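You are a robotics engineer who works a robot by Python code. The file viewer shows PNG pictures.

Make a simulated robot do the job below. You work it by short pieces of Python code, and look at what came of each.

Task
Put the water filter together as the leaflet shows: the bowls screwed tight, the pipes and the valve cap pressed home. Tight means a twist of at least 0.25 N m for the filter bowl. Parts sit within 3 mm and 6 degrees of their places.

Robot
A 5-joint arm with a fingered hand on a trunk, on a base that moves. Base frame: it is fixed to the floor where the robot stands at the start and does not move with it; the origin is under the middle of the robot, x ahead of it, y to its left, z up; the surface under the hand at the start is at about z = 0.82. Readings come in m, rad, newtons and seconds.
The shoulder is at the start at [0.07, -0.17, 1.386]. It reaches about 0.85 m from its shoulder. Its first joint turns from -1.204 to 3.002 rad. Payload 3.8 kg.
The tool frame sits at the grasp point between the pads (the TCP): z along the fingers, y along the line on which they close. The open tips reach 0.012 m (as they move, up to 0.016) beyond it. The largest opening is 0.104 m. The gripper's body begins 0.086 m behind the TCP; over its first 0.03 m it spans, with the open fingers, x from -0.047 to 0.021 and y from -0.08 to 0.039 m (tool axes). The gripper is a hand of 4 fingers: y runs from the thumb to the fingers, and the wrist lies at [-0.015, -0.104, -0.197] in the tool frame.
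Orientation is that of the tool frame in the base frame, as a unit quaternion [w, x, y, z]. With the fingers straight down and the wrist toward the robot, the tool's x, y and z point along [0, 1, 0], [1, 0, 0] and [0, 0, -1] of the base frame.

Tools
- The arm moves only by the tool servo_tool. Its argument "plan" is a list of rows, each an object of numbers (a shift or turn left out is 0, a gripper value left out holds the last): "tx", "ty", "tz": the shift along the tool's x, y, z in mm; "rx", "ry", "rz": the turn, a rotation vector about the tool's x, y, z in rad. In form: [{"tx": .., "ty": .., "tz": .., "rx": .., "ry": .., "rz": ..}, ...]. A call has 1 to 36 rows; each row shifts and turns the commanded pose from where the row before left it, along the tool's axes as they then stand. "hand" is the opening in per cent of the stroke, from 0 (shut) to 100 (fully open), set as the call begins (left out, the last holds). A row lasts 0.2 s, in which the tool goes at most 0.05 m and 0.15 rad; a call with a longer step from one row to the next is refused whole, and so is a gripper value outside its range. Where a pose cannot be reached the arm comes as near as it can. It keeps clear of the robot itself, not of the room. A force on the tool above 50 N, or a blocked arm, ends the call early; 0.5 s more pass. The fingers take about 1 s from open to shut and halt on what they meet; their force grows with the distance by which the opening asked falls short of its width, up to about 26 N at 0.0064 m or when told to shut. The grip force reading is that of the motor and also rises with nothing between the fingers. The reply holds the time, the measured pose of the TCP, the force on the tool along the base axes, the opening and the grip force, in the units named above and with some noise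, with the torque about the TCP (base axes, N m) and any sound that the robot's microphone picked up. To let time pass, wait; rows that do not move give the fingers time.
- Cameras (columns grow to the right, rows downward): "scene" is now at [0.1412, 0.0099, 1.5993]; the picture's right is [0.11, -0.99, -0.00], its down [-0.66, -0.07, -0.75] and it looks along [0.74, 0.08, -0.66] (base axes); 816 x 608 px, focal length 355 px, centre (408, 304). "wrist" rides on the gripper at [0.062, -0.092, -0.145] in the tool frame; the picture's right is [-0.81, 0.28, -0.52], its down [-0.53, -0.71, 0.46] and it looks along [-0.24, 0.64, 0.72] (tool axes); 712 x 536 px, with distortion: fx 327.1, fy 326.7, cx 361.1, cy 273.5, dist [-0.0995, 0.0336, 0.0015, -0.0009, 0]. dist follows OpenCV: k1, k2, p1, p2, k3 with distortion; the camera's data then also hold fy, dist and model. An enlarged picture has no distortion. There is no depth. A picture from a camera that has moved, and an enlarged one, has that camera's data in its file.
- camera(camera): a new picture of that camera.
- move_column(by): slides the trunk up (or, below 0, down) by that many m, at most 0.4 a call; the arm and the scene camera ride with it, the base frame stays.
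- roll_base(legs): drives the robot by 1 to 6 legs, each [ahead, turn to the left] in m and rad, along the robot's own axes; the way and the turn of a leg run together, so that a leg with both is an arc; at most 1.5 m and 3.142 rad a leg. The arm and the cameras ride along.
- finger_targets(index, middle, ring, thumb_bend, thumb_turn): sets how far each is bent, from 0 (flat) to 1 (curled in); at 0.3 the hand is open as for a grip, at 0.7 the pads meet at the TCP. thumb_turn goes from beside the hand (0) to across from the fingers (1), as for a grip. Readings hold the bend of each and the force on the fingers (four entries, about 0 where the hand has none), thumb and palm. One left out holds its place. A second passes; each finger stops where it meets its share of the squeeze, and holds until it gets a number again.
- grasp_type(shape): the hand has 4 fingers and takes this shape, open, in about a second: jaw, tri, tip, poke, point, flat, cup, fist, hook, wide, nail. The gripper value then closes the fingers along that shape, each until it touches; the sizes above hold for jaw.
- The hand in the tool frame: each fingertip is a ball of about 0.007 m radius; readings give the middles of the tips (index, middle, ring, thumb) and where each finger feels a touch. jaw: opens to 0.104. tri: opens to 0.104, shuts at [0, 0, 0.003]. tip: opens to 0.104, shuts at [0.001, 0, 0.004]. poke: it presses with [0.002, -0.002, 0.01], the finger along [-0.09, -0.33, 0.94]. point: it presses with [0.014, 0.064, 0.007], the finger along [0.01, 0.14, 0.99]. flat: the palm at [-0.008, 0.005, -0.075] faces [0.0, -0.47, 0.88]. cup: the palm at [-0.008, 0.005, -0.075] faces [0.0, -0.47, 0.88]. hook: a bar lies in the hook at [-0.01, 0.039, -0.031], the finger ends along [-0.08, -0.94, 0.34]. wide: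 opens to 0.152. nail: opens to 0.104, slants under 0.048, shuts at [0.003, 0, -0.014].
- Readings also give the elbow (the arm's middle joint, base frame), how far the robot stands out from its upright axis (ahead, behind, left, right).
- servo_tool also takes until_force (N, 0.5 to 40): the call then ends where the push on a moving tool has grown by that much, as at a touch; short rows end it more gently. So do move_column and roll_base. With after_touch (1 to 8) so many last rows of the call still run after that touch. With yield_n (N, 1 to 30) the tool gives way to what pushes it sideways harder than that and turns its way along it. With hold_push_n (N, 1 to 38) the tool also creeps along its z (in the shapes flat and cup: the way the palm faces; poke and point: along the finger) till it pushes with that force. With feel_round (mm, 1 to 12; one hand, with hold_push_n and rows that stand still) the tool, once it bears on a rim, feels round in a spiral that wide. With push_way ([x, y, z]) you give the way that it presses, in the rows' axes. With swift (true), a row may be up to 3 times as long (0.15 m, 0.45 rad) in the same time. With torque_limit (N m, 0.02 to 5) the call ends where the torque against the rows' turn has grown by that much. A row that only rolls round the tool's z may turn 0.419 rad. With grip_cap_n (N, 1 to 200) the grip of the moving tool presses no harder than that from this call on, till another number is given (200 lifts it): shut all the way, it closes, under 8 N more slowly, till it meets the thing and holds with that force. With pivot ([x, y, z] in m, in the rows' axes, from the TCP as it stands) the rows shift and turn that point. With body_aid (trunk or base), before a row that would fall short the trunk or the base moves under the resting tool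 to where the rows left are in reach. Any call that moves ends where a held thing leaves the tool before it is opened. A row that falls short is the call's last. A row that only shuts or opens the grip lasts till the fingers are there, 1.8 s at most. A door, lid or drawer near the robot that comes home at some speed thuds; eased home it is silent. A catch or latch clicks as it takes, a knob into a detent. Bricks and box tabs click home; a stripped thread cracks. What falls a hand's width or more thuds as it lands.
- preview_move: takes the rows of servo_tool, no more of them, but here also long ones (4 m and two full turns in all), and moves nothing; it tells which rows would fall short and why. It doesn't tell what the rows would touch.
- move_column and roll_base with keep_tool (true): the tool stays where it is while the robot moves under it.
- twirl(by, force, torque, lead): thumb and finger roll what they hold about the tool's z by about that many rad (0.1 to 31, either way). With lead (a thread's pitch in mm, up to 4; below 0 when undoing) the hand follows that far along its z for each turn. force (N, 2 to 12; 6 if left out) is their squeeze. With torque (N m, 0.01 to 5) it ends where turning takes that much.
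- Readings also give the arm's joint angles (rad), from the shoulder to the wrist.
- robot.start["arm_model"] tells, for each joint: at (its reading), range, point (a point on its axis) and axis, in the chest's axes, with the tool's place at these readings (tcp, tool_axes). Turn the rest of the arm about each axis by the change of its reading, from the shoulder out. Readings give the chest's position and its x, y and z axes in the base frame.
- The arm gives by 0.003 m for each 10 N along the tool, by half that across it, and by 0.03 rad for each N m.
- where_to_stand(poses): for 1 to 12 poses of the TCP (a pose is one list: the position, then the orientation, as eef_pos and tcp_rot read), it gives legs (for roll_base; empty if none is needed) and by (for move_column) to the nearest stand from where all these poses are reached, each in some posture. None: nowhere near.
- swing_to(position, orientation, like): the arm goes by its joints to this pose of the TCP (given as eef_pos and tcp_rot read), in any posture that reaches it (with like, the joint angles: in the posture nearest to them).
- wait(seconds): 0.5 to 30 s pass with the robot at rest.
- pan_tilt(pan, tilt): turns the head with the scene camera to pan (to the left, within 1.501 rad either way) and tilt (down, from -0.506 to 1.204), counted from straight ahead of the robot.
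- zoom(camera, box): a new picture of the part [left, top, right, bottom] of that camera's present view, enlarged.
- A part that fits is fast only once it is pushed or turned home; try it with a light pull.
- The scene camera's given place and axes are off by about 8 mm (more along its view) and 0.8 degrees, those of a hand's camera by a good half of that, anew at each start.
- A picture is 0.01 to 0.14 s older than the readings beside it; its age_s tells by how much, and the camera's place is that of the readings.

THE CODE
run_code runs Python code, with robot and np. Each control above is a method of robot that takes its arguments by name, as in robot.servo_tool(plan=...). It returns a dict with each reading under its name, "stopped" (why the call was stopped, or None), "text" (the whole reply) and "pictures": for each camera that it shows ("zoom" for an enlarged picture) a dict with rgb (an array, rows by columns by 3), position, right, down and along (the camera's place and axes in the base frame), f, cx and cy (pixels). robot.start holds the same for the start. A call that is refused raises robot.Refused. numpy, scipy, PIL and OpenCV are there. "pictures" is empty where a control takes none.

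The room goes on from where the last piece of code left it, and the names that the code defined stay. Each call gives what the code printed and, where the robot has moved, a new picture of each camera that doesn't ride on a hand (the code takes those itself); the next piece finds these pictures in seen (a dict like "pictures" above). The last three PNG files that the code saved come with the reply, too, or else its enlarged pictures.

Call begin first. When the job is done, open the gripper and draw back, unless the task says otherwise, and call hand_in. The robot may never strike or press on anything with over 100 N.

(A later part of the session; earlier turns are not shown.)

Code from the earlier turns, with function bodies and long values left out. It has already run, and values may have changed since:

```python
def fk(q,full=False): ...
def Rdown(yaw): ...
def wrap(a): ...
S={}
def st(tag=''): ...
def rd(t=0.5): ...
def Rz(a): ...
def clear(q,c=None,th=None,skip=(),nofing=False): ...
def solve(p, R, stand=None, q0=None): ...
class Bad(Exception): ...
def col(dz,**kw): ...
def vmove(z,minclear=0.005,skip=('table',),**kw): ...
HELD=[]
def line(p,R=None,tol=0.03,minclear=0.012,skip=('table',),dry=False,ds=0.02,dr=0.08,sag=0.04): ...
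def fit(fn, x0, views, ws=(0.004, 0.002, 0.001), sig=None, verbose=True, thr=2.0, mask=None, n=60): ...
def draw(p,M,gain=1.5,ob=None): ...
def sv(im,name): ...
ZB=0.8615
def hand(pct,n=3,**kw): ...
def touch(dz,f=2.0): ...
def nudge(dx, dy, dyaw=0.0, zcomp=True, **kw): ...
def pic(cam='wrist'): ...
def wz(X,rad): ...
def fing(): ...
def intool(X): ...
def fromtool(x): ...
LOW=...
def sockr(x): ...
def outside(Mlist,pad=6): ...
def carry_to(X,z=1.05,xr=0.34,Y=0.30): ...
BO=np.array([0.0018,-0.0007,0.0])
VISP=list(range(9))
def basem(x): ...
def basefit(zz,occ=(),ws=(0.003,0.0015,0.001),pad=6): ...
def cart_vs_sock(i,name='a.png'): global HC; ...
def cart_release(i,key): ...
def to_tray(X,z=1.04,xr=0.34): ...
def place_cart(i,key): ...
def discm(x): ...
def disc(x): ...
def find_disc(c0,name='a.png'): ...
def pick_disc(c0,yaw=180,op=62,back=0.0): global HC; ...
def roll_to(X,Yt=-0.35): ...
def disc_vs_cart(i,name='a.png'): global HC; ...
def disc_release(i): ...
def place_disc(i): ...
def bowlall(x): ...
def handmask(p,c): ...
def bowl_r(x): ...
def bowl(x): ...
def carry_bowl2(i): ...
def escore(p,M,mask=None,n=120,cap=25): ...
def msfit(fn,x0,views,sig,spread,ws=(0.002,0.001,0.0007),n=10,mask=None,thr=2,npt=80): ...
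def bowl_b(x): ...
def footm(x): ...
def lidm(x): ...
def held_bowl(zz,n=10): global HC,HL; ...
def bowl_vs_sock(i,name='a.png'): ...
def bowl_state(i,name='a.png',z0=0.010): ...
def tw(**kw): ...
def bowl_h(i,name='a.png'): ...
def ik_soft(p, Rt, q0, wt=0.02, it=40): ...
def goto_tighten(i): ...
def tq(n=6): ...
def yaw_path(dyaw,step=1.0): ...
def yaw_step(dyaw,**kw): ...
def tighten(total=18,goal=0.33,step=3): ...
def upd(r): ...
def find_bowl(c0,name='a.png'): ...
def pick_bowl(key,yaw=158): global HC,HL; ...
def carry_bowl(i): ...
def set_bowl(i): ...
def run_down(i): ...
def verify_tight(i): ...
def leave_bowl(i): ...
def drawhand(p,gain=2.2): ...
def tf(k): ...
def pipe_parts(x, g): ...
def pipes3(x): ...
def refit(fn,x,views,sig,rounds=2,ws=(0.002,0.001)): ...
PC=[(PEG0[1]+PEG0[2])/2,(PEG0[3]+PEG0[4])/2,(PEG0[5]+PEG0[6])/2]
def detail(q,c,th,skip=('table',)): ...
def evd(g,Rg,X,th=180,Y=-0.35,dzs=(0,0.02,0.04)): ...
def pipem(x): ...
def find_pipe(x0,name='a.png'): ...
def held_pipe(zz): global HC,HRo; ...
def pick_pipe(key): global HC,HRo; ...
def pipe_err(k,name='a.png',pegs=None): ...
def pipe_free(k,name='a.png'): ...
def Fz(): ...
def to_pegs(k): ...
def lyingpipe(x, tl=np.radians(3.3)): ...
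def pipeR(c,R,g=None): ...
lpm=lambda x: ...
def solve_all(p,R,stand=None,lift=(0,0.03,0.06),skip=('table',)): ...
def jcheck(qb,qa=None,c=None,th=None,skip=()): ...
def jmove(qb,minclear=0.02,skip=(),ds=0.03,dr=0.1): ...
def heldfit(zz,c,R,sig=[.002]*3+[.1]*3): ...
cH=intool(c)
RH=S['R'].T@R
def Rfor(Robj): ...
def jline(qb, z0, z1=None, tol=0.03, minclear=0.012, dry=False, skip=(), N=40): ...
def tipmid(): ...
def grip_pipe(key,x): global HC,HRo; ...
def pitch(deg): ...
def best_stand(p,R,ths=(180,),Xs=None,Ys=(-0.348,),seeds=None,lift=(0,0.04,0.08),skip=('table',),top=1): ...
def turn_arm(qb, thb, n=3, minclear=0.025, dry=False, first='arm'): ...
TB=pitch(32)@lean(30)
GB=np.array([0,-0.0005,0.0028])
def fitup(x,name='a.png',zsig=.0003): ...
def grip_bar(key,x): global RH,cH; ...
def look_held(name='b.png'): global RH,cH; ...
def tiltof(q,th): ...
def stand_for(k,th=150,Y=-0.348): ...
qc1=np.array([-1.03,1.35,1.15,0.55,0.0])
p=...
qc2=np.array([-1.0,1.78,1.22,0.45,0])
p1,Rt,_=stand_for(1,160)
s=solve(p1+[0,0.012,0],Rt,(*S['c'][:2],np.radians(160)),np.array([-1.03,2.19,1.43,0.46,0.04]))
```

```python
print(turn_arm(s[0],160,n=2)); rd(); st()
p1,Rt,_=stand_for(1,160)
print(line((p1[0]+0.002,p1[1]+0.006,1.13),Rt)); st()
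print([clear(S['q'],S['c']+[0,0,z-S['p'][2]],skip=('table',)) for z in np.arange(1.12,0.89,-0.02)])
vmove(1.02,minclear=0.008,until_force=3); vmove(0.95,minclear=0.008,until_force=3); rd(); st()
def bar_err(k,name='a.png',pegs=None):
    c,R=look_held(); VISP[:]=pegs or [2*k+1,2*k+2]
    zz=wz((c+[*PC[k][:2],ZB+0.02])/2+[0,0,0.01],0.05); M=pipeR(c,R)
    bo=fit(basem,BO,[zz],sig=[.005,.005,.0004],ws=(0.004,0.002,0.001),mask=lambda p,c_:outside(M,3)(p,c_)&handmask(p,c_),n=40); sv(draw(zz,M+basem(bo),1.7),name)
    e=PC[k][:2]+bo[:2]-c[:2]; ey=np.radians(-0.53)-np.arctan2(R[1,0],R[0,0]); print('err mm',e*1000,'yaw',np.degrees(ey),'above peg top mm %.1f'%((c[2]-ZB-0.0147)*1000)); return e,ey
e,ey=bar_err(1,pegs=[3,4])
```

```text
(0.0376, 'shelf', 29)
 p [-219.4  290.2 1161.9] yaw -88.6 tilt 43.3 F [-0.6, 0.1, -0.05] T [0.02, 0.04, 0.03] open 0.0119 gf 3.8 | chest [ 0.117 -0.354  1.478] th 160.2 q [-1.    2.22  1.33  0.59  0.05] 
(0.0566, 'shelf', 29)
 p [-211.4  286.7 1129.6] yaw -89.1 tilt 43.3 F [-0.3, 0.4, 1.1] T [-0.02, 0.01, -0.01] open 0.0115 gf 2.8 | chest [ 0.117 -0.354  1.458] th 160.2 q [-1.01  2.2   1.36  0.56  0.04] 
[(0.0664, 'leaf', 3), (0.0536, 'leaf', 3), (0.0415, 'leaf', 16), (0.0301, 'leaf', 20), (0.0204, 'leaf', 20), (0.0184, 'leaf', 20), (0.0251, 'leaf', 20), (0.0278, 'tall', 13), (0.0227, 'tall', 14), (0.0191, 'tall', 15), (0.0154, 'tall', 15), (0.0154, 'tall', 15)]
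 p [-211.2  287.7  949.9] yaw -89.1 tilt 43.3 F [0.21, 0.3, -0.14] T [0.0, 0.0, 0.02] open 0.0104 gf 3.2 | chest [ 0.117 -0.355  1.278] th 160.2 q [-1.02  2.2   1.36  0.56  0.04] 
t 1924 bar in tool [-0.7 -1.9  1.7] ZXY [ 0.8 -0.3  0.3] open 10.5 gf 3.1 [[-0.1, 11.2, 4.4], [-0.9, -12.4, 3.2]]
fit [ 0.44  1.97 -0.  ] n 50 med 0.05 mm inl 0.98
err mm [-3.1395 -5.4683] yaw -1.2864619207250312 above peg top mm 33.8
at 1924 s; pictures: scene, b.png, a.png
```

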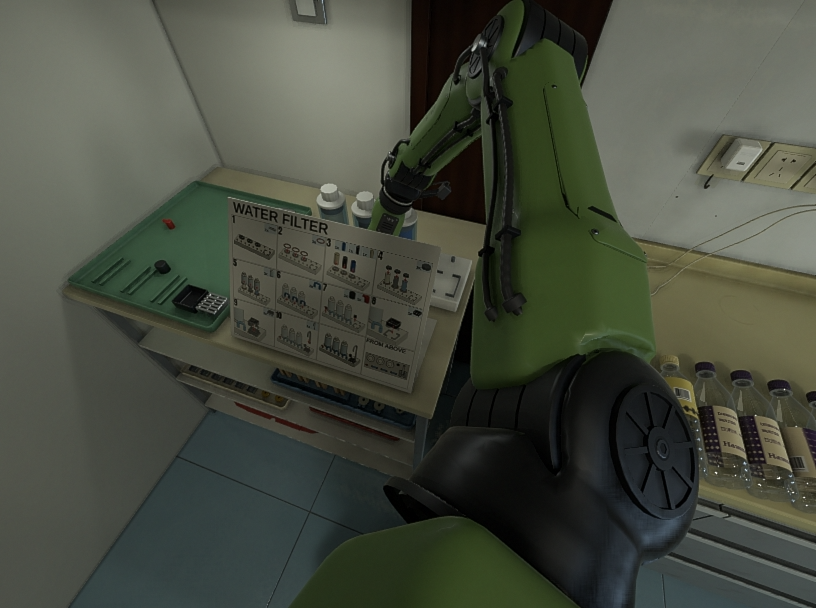

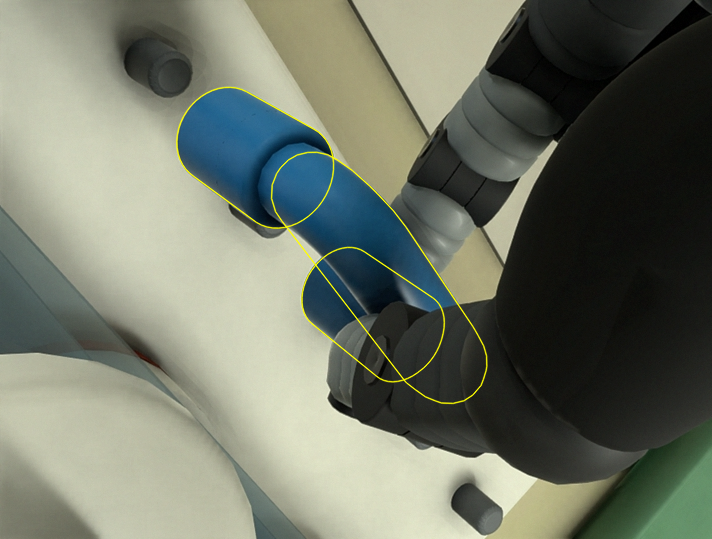

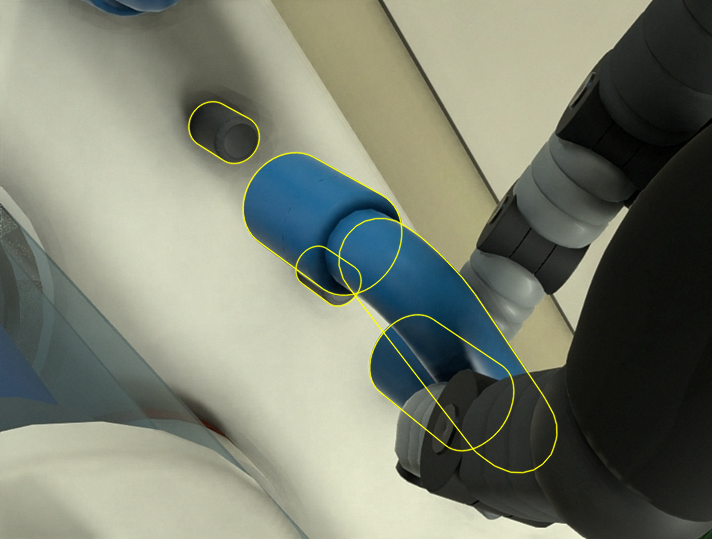

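```python
nudge(*e,dyaw=ey); vmove(S['p'][2]-0.024,minclear=0.005,until_force=2); st()
e,ey=bar_err(1,pegs=[3,4,0])
if np.linalg.norm(e)>0.0006 or abs(ey)>0.015:
    nudge(*e,dyaw=ey); e,ey=bar_err(1,pegs=[3,4,0])
```

```text
p [-214.5  282.6  925.6] yaw -90.4 tilt 43.2 F [0.6, 0.3, 0.4] T [-0.03, 0.01, -0.02] open 0.0105 gf 2.3 | chest [ 0.117 -0.353  1.256] th 160.2 q [-1.01  2.21  1.38  0.53  0.07] 
t 1927 bar in tool [-0.8 -1.9  1.7] ZXY [-0.4 -0.5  0.1] open 10.5 gf 2.5 [[-0.1, 11.2, 4.4], [-0.9, -12.4, 3.2]]
fit [ 1.29  1.73 -0.  ] n 37 med 0.13 mm inl 0.78
err mm [ 0.8802 -0.289 ] yaw -0.16449798990492767 above peg top mm 9.6
t 1929 bar in tool [-0.9 -1.9  1.7] ZXY [-0.4 -0.5 -0.2] open 10.5 gf 2.9 [[-0.1, 11.2, 4.4], [-0.9, -12.4, 3.2]]
fit [ 1.26  2.49 -0.  ] n 30 med 0.10 mm inl 0.77
err mm [-0.0849  0.0949] yaw -0.17406157160314928 above peg top mm 9.2
at 1929 s; pictures: scene, b.png, a.png
```

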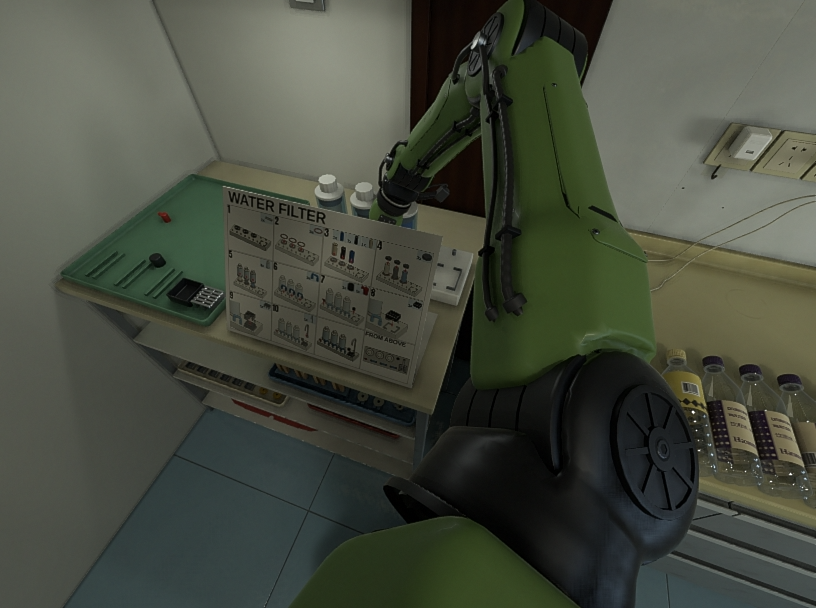

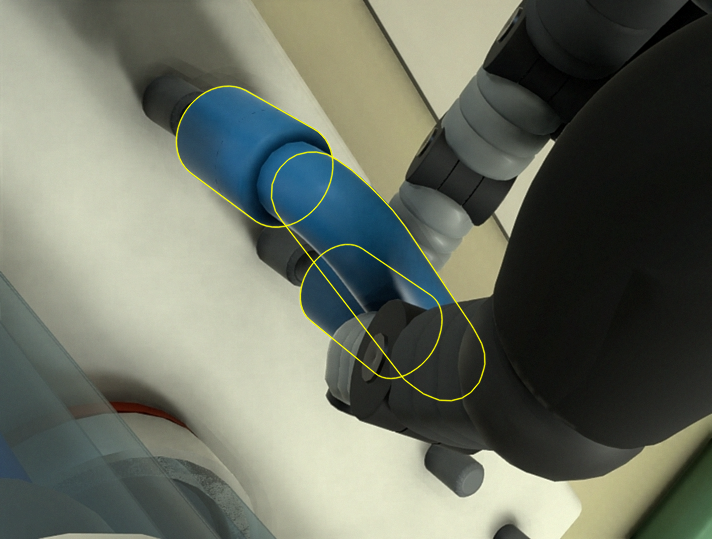

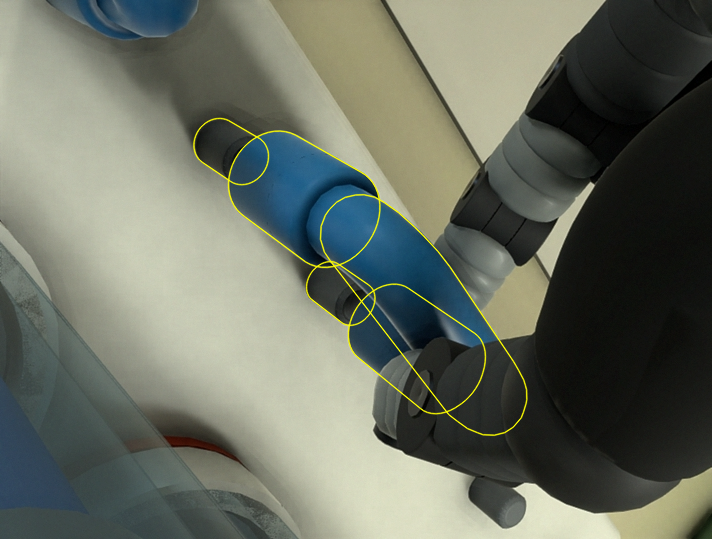

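```python
r=touch(0.0092+0.0147+0.0005,2.0); print(r['stopped']); rd(); st(); fing(); c,R=look_held(); print('underside above base mm',(c[2]-ZB)*1000)
```

```text
the force on the tool changed by as much as was asked; the commanded pose is now the measured one
 p [-213.   281.2  913.3] yaw -90.5 tilt 43.1 F [0.1, 0.15, -0.05] T [0.02, 0.0, 0.0] open 0.0105 gf 2.9 | chest [ 0.118 -0.354  1.241] th 160.2 q [-1.01  2.21  1.38  0.52  0.07] 
  touch [[-0.0002, 0.0055, 0.0035], None, None, [0.0001, -0.0062, 0.0022]] ff [2.9, 0.1, 0.0, 0.0, 2.7, 0.0] tips [[-0.1, 11.2, 4.4], [-7.5, -3.2, -54.3], [-24.3, -6.1, -60.9], [0.4, -12.7, 3.3]]
t 1932 bar in tool [-1.1 -1.9  1.6] ZXY [-0.7 -1.   0.6] open 10.5 gf 2.8 [[-0.1, 11.2, 4.4], [0.4, -12.7, 3.3]]
underside above base mm 12.081945275181694
at 1932 s; pictures: scene, b.png
```

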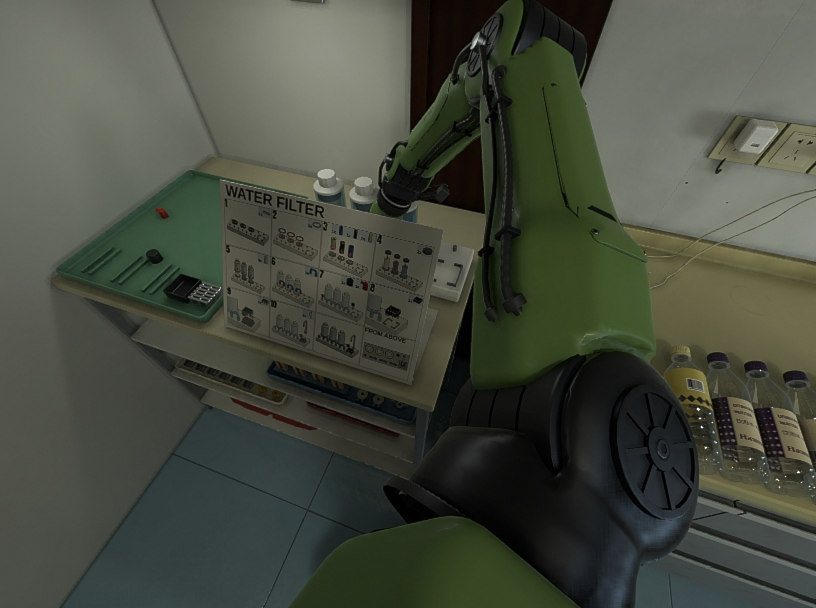

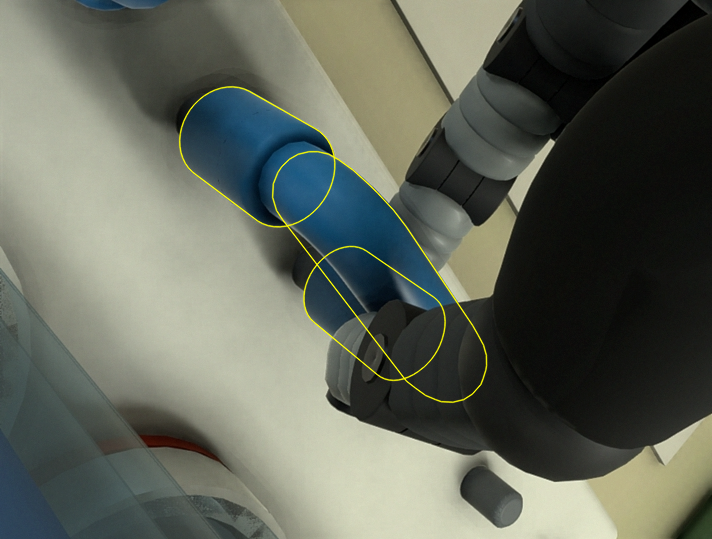

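```python
r=touch(0.0125,2.5); print(r['stopped']); rd(); st(); fing(); c,R=look_held(); print('underside above base mm',(c[2]-ZB)*1000)
```

```text
None
 p [-213.   282.8  899.7] yaw -90.4 tilt 43.2 F [0.57, 0.78, 1.8] T [-0.04, -0.01, -0.05] open 0.0107 gf 2.8 | chest [ 0.117 -0.353  1.228] th 160.2 q [-1.01  2.21  1.38  0.53  0.07] 
  touch [[-0.0009, 0.0059, 0.0026], None, None, [-0.0001, -0.0069, 0.0016]] ff [2.1, 0.0, 0.0, 0.0, 2.7, 0.0] tips [[-0.1, 11.2, 4.4], [-7.5, -3.2, -54.3], [-24.3, -6.1, -60.9], [0.4, -13.0, 3.0]]
t 1934 bar in tool [-1.3 -1.9  1.6] ZXY [-1.2 -0.5  0.5] open 10.7 gf 3.5 [[-0.1, 11.2, 4.4], [0.4, -13.0, 3.0]]
underside above base mm -1.3796348885543042
at 1934 s; pictures: scene, b.png
```

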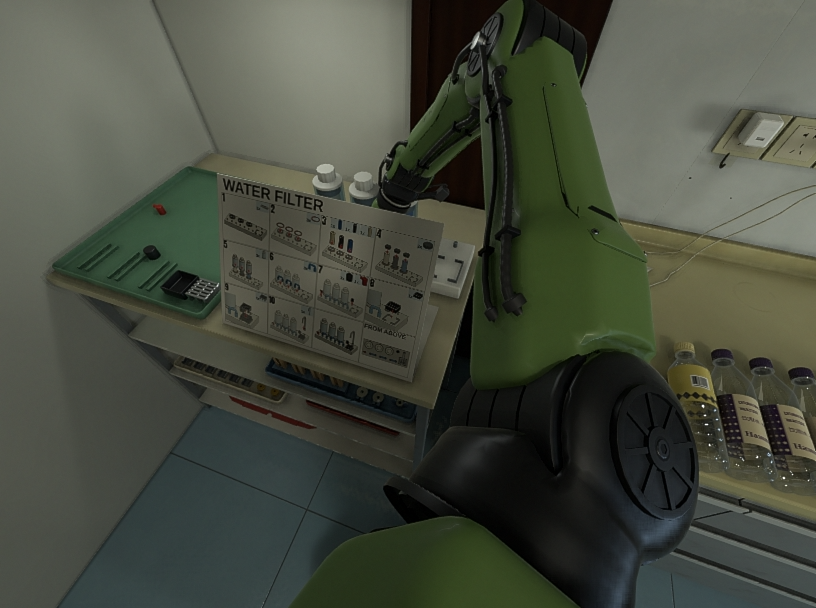

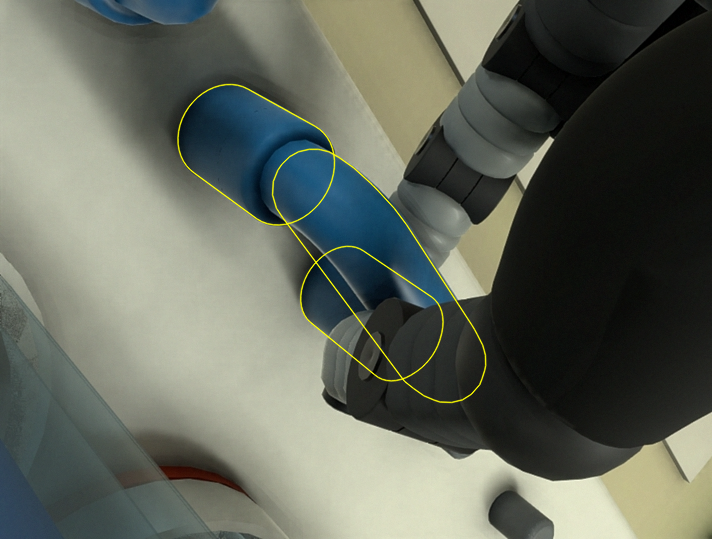

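```python
def press(maxF=10,n=7,step=0.0015):
    snapped=False
    for k in range(n):
        r=col(-step); snapped|='heard' in r; r=rd(); snapped|='heard' in S['r']; st()
        if snapped or Fz()>maxF: break
    return snapped
hand(0,4,grip_cap_n=10); rd(); st()
print(press()); fing(); c,R=look_held()
```

```text
>> heard : snap
 p [-213.2  283.2  899.5] yaw -90.4 tilt 43.2 F [2.27, 0.63, 0.84] T [0.04, -0.01, -0.02] open 0.0092 gf 9.8 | chest [ 0.117 -0.353  1.229] th 160.2 q [-1.01  2.21  1.38  0.53  0.07] 
 p [-214.   281.6  898.5] yaw -90.4 tilt 43.1 F [2.24, 0.2, 2.58] T [-0.01, -0.02, -0.03] open 0.0082 gf 9.9 | chest [ 0.117 -0.353  1.229] th 160.2 q [-1.01  2.21  1.38  0.52  0.07] 
 p [-214.2  282.3  898.2] yaw -90.4 tilt 43.3 F [0.92, 0.11, 4.98] T [-0.01, 0.01, -0.01] open 0.0081 gf 9.7 | chest [ 0.117 -0.355  1.225] th 160.2 q [-1.01  2.21  1.38  0.53  0.07] 
 p [-213.6  282.6  895.7] yaw -90.4 tilt 43.3 F [3.3, -1.37, 3.37] T [-0.03, 0.02, 0.0] open 0.0082 gf 9.8 | chest [ 0.117 -0.353  1.227] th 160.2 q [-1.01  2.21  1.38  0.52  0.07] 
 p [-214.8  284.   893.8] yaw -90.6 tilt 43.4 F [3.47, -3.04, 3.86] T [0.0, -0.01, -0.01] open 0.0086 gf 9.6 | chest [ 0.117 -0.354  1.224] th 160.2 q [-1.01  2.21  1.38  0.52  0.07] 
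 p [-212.9  284.2  894.2] yaw -90.4 tilt 43.3 F [4.69, -2.92, 3.89] T [0.0, 0.03, 0.02] open 0.0082 gf 10.5 | chest [ 0.117 -0.354  1.224] th 160.2 q [-1.01  2.21  1.38  0.52  0.07] 
 p [-214.5  284.6  891.7] yaw -90.6 tilt 43.4 F [4.96, -4.21, 4.08] T [0.02, 0.05, 0.02] open 0.0073 gf 10.1 | chest [ 0.118 -0.353  1.22 ] th 160.2 q [-1.01  2.2   1.38  0.53  0.06] 
 p [-213.9  284.9  889.4] yaw -90.6 tilt 43.3 F [4.15, -5.14, 3.27] T [0.05, 0.02, 0.03] open 0.0078 gf 10.6 | chest [ 0.118 -0.353  1.217] th 160.2 q [-1.01  2.2   1.38  0.53  0.06] 
False
  touch [None, None, None, [0.0002, -0.0077, -0.006]] ff [0.0, 0.1, 0.1, 0.1, 8.7, 0.1] tips [[1.2, 2.5, 1.2], [-7.6, -1.8, -59.2], [-25.5, -4.2, -65.2], [1.0, -10.1, 1.4]]
t 1945 bar in tool [-1.3 -1.7  1.4] ZXY [-4.3 -3.3 -0.1] open 7.8 gf 10.5 [[1.2, 2.5, 1.2], [1.0, -10.1, 1.4]]
at 1945 s; pictures: scene, b.png
```

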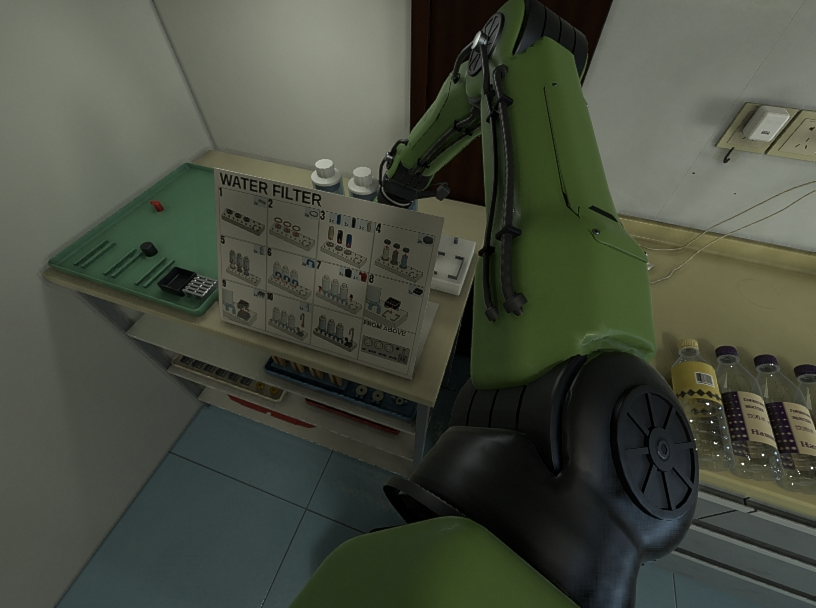

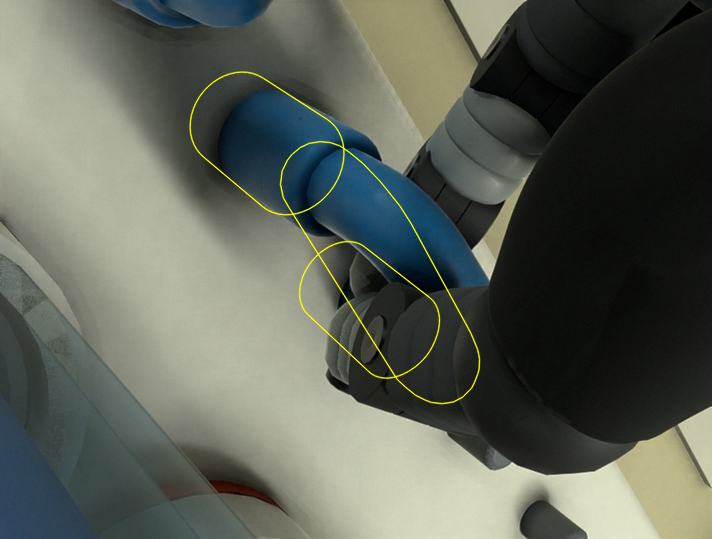

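```python
HEARD=[]
_upd0=upd
def upd(r):
    if 'heard' in r: HEARD.append((r['time_s'],r['heard']))
    return _upd0(r)
HELD[:]=[]
hand(32,6); rd(); st(); fing(); col(0.9005-S['p'][2],until_force=3); rd(); st()
x=fitup(np.array([PC[1][0]+0.0013,PC[1][1]+0.002,ZB-0.001,-0.01,0,0]),zsig=.001); print((intool([x[0],x[1],x[2]+0.04])-GB)*1000)
hand(0,7,grip_cap_n=6); rd(); st()
for k in range(4):
    col(0.0012); rd(); st()
    if Fz()<-2: break
x2=fitup(x,'b.png',zsig=.002); fing()
```

```text
p [-214.3  285.5  891.1] yaw -90.4 tilt 43.3 F [0.21, 0.19, -0.16] T [-0.06, 0.0, 0.01] open 0.0317 gf 0.1 | chest [ 0.117 -0.354  1.217] th 160.2 q [-1.01  2.2   1.37  0.54  0.06] 
  touch None ff [0.0, 0.0, 0.1, 0.0, 0.0, 0.1] tips [[0.5, 23.9, 4.3], [-8.9, -3.7, -48.6], [-25.2, -7.0, -55.4], [0.0, -24.5, 3.6]]
 p [-213.8  286.1  900.6] yaw -90.3 tilt 43.0 F [0.07, 0.36, 0.29] T [-0.03, -0.02, 0.01] open 0.0317 gf 0.0 | chest [ 0.117 -0.355  1.228] th 160.2 q [-1.01  2.2   1.37  0.54  0.07] 
fit [-216.64  284.15  860.58  -19.53    0.     -0.  ] n 82 med 0.07 mm inl 0.98
[-2.8532  2.1081 -2.2706]
 p [-213.8  286.6  899.9] yaw -90.3 tilt 43.0 F [0.54, 1.13, -0.29] T [-0.01, 0.03, 0.0] open 0.0082 gf 5.5 | chest [ 0.117 -0.354  1.228] th 160.2 q [-1.01  2.2   1.37  0.54  0.07] 
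 p [-213.5  285.2  900.4] yaw -90.5 tilt 43.2 F [1.91, 0.91, -2.99] T [-0.01, -0.01, -0.03] open 0.0082 gf 6.2 | chest [ 0.117 -0.353  1.23 ] th 160.2 q [-1.01  2.2   1.37  0.54  0.06] 
fit [-215.89  283.58  860.53  -19.6    -0.     -0.  ] n 69 med 0.05 mm inl 0.97
  touch [[0.0006, 0.0094, 0.0018], None, None, [-0.0002, -0.0034, 0.0008]] ff [6.1, 0.0, 0.0, 0.0, 4.1, 0.1] tips [[1.5, 13.8, 3.6], [-8.6, -2.4, -56.9], [-24.7, -4.9, -64.9], [1.5, -9.3, 2.6]]
at 1956 s; pictures: scene, a.png, b.png
```

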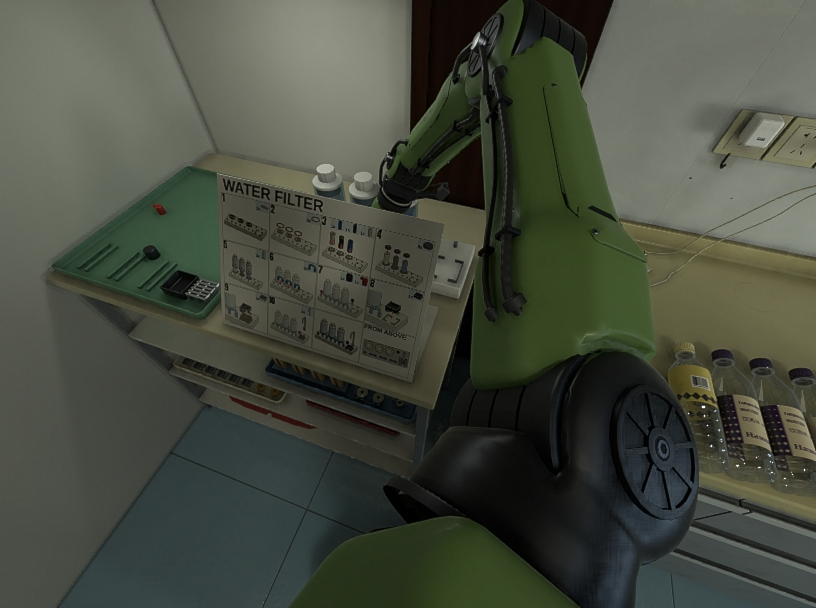

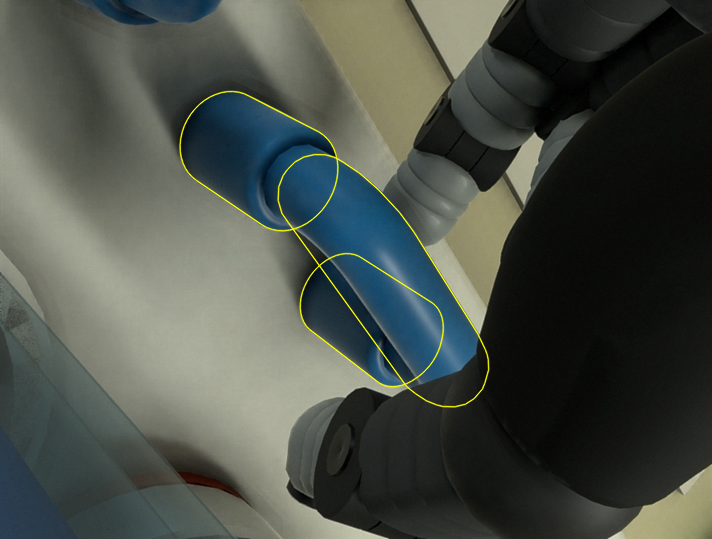

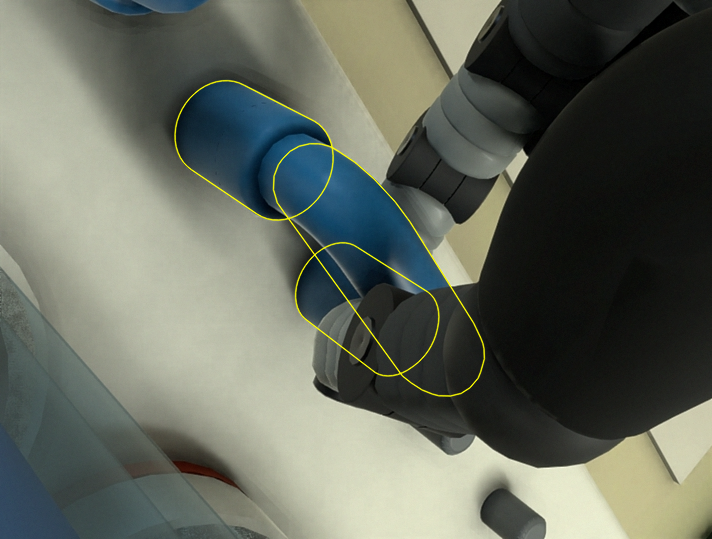

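```python
hand(33,6); rd(); nudge(0,-0.002); vmove(0.935,minclear=0.005,until_force=2); st(); nudge(0,0.005); vmove(1.02,minclear=0.008,until_force=3); col(1.478-S['c'][2]); st()
LOW['pB']=([PC[1][0]-0.0315+0.001,0.273,0.8],[PC[1][0]+0.0315+0.001,0.293,0.908])
bC=LOW.pop('pipeC'); RC_=Rdown(np.radians(269))@TB
for th in (165,160,155,150): print(best_stand([-0.5666,0.2558,0.868],RC_,ths=(th,),Xs=np.arange(-0.46,-0.15,0.02),seeds=[np.array([-1.02,2.22,1.53,0.45,-0.08])],lift=(0,0.05,0.1,0.15,0.2)))
LOW['pipeC']=bC
print(turn_arm(qc2,180,n=2,dry=True))
```

```text
p [-213.8  284.   934.9] yaw -90.4 tilt 43.1 F [-0.2, -0.4, -0.1] T [-0.02, 0.03, 0.02] open 0.0344 gf 0.0 | chest [ 0.117 -0.354  1.264] th 160.2 q [-1.01  2.2   1.38  0.53  0.06] 
 p [-212.8  289.2 1153.1] yaw -90.4 tilt 43.3 F [0.7, -0.8, 0.5] T [0.02, 0.03, 0.0] open 0.0344 gf 0.1 | chest [ 0.117 -0.353  1.479] th 160.2 q [-1.01  2.2   1.36  0.55  0.06] 
[(np.float64(0.0322), (0.0176, 'leaf', 30), np.float64(-0.28), -0.348, 165, np.float64(1.28), np.float64(0.117), array([-1.09,  1.98,  1.51,  0.32, -0.08]))]
[(np.float64(0.0334), (0.0169, 'leaf', 30), np.float64(-0.28), -0.348, 160, np.float64(1.25), np.float64(0.116), array([-1.05,  2.11,  1.55,  0.34, -0.02]))]
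[(np.float64(0.0345), (0.0164, 'leaf', 30), np.float64(-0.3), -0.348, 155, np.float64(1.23), np.float64(0.115), array([-1.02,  2.2 ,  1.59,  0.35, -0.01]))]
[(np.float64(0.0353), (0.0164, 'leaf', 30), np.float64(-0.34), -0.348, 150, np.float64(1.22), np.float64(0.116), array([-1.01,  2.23,  1.64,  0.35, -0.05]))]
((0.036, 'leaf', 2), array([[-0.181,  0.321,  1.143],
       [-0.292,  0.259,  1.143],
       [-0.224,  0.323,  1.115],
       [-0.335,  0.255,  1.115],
       [-0.298,  0.288,  1.097]]))
at 1972 s; pictures: scene
```

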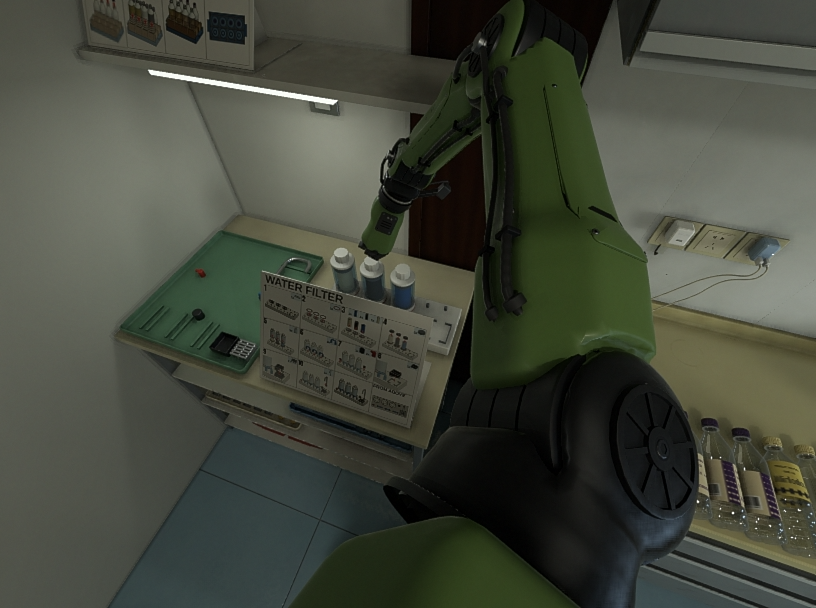

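```python
turn_arm(qc2,180,n=2); roll_to(-0.275); rd(); st()
s=solve([-0.5666,0.275,0.868],RC_,(*S['c'][:2],np.radians(160)),np.array([-1.05,2.11,1.55,0.34,-0.02])); print(s)
print(turn_arm(s[0],160,n=2)); rd(); st()
print(line((-0.5666,0.256,1.10),RC_)); vmove(0.935,minclear=0.01,until_force=3); rd(); st()
x=fitup(np.array([-0.5666,0.2558,0.8265,-0.0165,0,0])); x=fitup(x)
```

```text
p [-680.3  291.9 1097.6] yaw -99.4 tilt 48.6 F [0.17, 0.09, -0.09] T [0.02, -0.02, 0.02] open 0.0344 gf 0.1 | chest [-0.268 -0.351  1.479] th 179.6 q [-1.    1.78  1.22  0.45  0.  ] 
(array([-1.0439,  2.1378,  1.452 ,  0.4399,  0.0059]), np.float64(1.2314806934114686), np.float64(0.11098563443447672))
(0.0649, 'shelf', 30)
 p [-569.4  271.6 1114.6] yaw -90.8 tilt 42.9 F [0.31, -0.13, 0.17] T [0.03, 0.01, -0.02] open 0.0344 gf 0.0 | chest [-0.268 -0.351  1.478] th 160.3 q [-1.04  2.14  1.46  0.43  0.01] 
(0.0646, 'leaf', 3)
 p [-567.6  256.4  935.8] yaw -90.7 tilt 42.5 F [-0.23, 0.11, -0.02] T [0.05, -0.01, -0.02] open 0.0344 gf 0.0 | chest [-0.266 -0.351  1.308] th 160.3 q [-1.04  2.14  1.51  0.38  0.01] 
fit [-569.32  255.02  826.51  -22.06    0.01   -0.  ] n 107 med 0.06 mm inl 0.97
fit [-569.42  255.08  826.52  -22.66    0.02   -0.01] n 108 med 0.07 mm inl 0.97
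at 2002 s; pictures: scene, a.png
```

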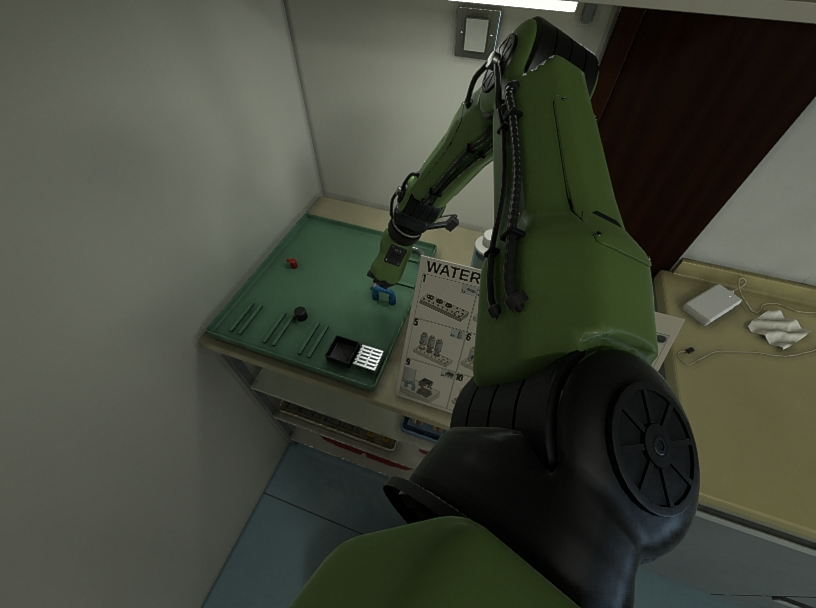

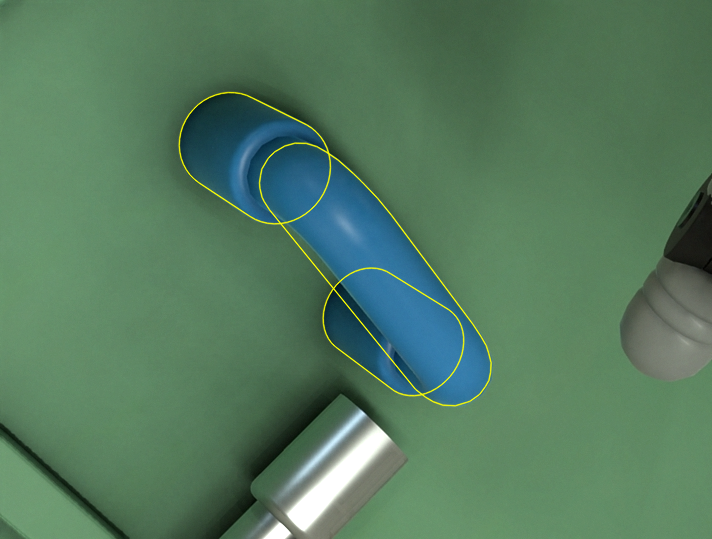

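```python
TAPV=[pic('wrist'),wz([-0.60,0.29,0.842],0.04)]; sv(np.clip(TAPV[0]['rgb']*1.5,0,255).astype(np.uint8),'c.png')
def grip_bar(key,x,cap=3):
    global cH,RH
    LOW.pop(key,None); hand(31,5)
    for z in (0.895,0.8664):
        bar=np.array([x[0],x[1],0.8664]); nudge(*(bar-fromtool(GB))[:2],dyaw=wrap(1.5*np.pi+x[3]-S['yaw']))
        r=touch(fromtool(GB)[2]-z,2.0); st()
        if r['stopped']: fing(); raise Bad('touched')
        x=fitup(x); print('bar off (tool)',(intool([x[0],x[1],0.8664])-GB)*1000,np.degrees(wrap(1.5*np.pi+x[3]-S['yaw'])))
    e=np.array([x[0],x[1],0.8664])-fromtool(GB)
    if np.linalg.norm(e[:2])>0.001: nudge(*e[:2]); x=fitup(x); print('bar off (tool)',(intool([x[0],x[1],0.8664])-GB)*1000)
    hand(0,10,grip_cap_n=cap); rd(); st(); fing(); cH=intool(x[:3]); RH=S['R'].T@Rz(x[3]); col(0.01)
    HELD[:]=[(cH+RH@[s*0.0225,0,0.008],0.009) for s in (-1,1)]
    look_held(); upd(robot.wait(seconds=8)); look_held()
grip_bar('pipeC',x)
```

```text
p [-566.1  254.8  896.1] yaw -91.5 tilt 42.5 F [-0.2, 0.0, 0.0] T [0.0, 0.02, 0.02] open 0.0333 gf 0.1 | chest [-0.267 -0.352  1.268] th 160.3 q [-1.04  2.14  1.52  0.36  0.02] 
fit [-568.43  255.8   826.52  -21.17    0.02   -0.01] n 109 med 0.04 mm inl 0.97
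bar off (tool) [10.8281 15.3182 20.5479] 0.27263409252627085
 p [-568.1  253.9  867.3] yaw -91.0 tilt 42.4 F [-0.2, 0.4, -1.2] T [-0.01, 0.04, 0.01] open 0.0333 gf 0.0 | chest [-0.267 -0.352  1.238] th 160.3 q [-1.04  2.14  1.52  0.37  0.02] 
fit [-568.53  254.99  826.53  -23.15    0.02   -0.02] n 87 med 0.05 mm inl 0.98
bar off (tool) [ 0.3935  0.1022 -1.2554] -0.2778010977583581
fit [-568.72  255.44  826.53  -24.05    0.03   -0.02] n 86 med 0.06 mm inl 0.97
bar off (tool) [-0.1522 -1.2483  0.1556]
 p [-567.1  252.7  867.6] yaw -91.1 tilt 42.4 F [0.03, -0.1, 0.13] T [-0.01, -0.01, -0.04] open 0.0056 gf 2.9 | chest [-0.268 -0.352  1.241] th 160.3 q [-1.04  2.14  1.53  0.36  0.02] 
  touch [[0.0008, 0.0037, 0.0036], None, None, [0.001, -0.0095, 0.0026]] ff [3.1, 0.0, 0.1, 0.1, 3.1, 0.0] tips [[1.7, 8.3, 5.3], [-8.4, -3.1, -51.9], [-24.8, -7.1, -59.6], [0.2, -14.8, 3.0]]
t 2019 bar in tool [-0.3 -2.   3.1] ZXY [-0.7  2.8 -0.3] open 5.9 gf 2.6 [[1.7, 7.9, 5.2], [0.2, -14.8, 3.0]]
t 2027 bar in tool [-0.5 -2.1  3.1] ZXY [-1.6  0.7  0.6] open 8.3 gf 2.7 [[0.8, 8.8, 4.6], [0.2, -14.8, 3.0]]
at 2027 s; pictures: scene, c.png, a.png, b.png
```

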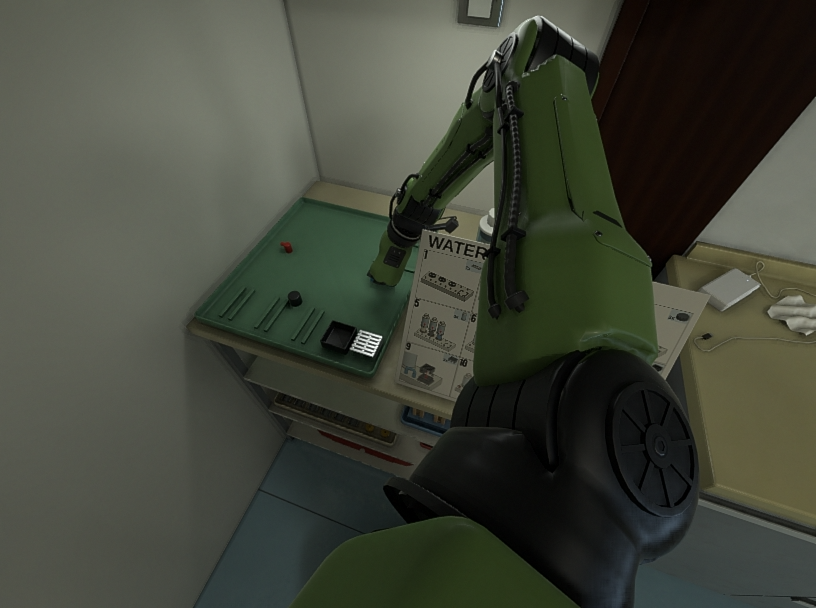

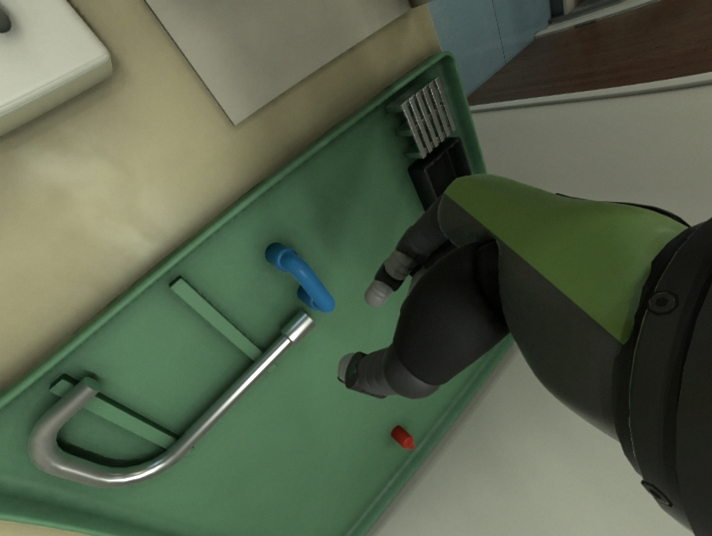

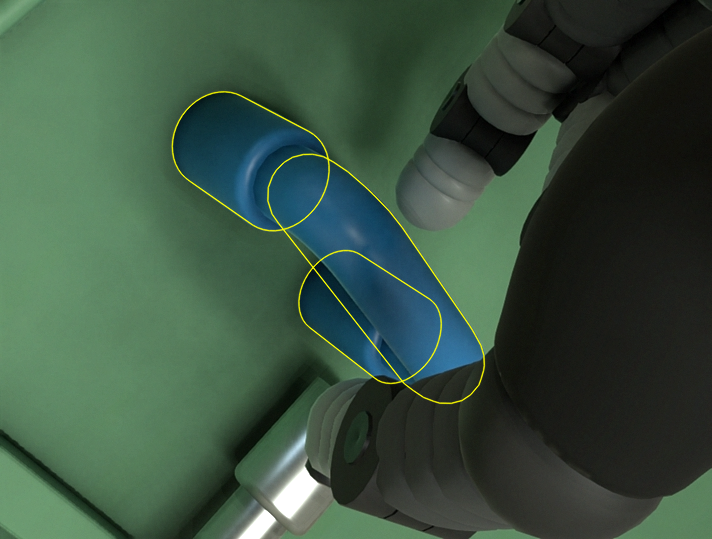

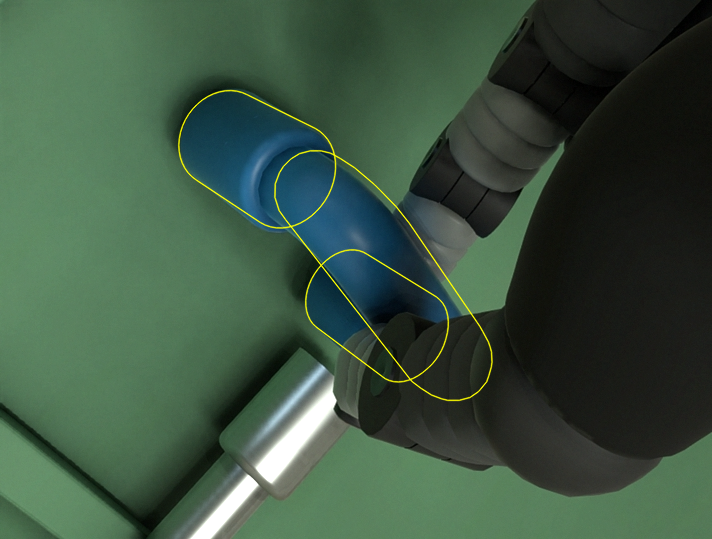

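```python
for k in range(3): look_held()
upd(robot.wait(seconds=8)); look_held('a.png'); upd(robot.wait(seconds=8)); look_held(); fing()
p0,Rt,_=stand_for(0,160)
for th in (122,126,130,134,138):
    s=solve(p0,Rt,(*S['c'][:2],np.radians(th)),np.array([-1.03,2.3,1.6,0.46,-0.2])); print(th,s and (np.round(s[0],2),round(s[1],2),round(s[2],3),[clear(s[0],[*S['c'][:2],s[1]+dz],np.radians(th),skip=('table',)) for dz in (0.02,0.1,0.15)]))
```

```text
t 2028 bar in tool [-0.6 -2.3  3.2] ZXY [-1.7  0.3  0.4] open 8.3 gf 3.2 [[0.8, 8.8, 4.6], [0.2, -14.8, 3.0]]
t 2028 bar in tool [-0.6 -2.5  3.4] ZXY [-1.7 -0.1  0.3] open 8.3 gf 2.9 [[0.8, 8.8, 4.6], [0.2, -14.8, 3.0]]
t 2029 bar in tool [-0.7 -2.7  3.5] ZXY [-1.7 -0.4  0.1] open 8.3 gf 2.8 [[0.8, 8.8, 4.6], [0.2, -14.8, 3.0]]
t 2037 bar in tool [-0.7 -2.9  3.5] ZXY [-1.7 -0.7 -0. ] open 8.3 gf 2.4 [[0.8, 8.8, 4.6], [0.2, -14.8, 3.0]]
t 2046 bar in tool [-0.7 -3.1  3.6] ZXY [-1.7 -1.  -0.1] open 8.3 gf 3.3 [[0.8, 8.8, 4.6], [0.2, -14.8, 3.0]]
  touch [[0.0008, 0.0042, 0.0044], None, None, [-0.0006, -0.0093, 0.0029]] ff [3.4, 0.0, 0.1, 0.0, 3.2, 0.1] tips [[0.8, 8.8, 4.6], [-9.3, -2.2, -53.3], [-24.9, -7.0, -61.3], [0.2, -14.8, 3.0]]
122 (array([-0.75,  2.54,  1.61,  0.77, -0.17]), np.float64(1.11), np.float64(0.063), [(0.0236, 'tall', 15), (0.0182, 'leaf', 20), (0.0187, 'leaf', 20)])
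126 (array([-0.91,  2.42,  1.61,  0.61, -0.26]), np.float64(1.19), np.float64(0.102), [(0.0236, 'tall', 15), (0.0182, 'leaf', 20), (0.0187, 'leaf', 20)])
130 (array([-1.01,  2.31,  1.59,  0.54, -0.32]), np.float64(1.24), np.float64(0.112), [(0.0236, 'tall', 15), (0.0182, 'leaf', 20), (0.0187, 'leaf', 20)])
134 (array([-1.07,  2.2 ,  1.57,  0.5 , -0.37]), np.float64(1.28), np.float64(0.116), [(0.0236, 'tall', 15), (0.0182, 'leaf', 20), (0.0187, 'leaf', 20)])
138 (array([-1.11,  2.1 ,  1.54,  0.47, -0.42]), np.float64(1.3), np.float64(0.117), [(0.0236, 'tall', 15), (0.0182, 'leaf', 20), (0.0187, 'leaf', 20)])
at 2046 s; pictures: scene, a.png, b.png
```

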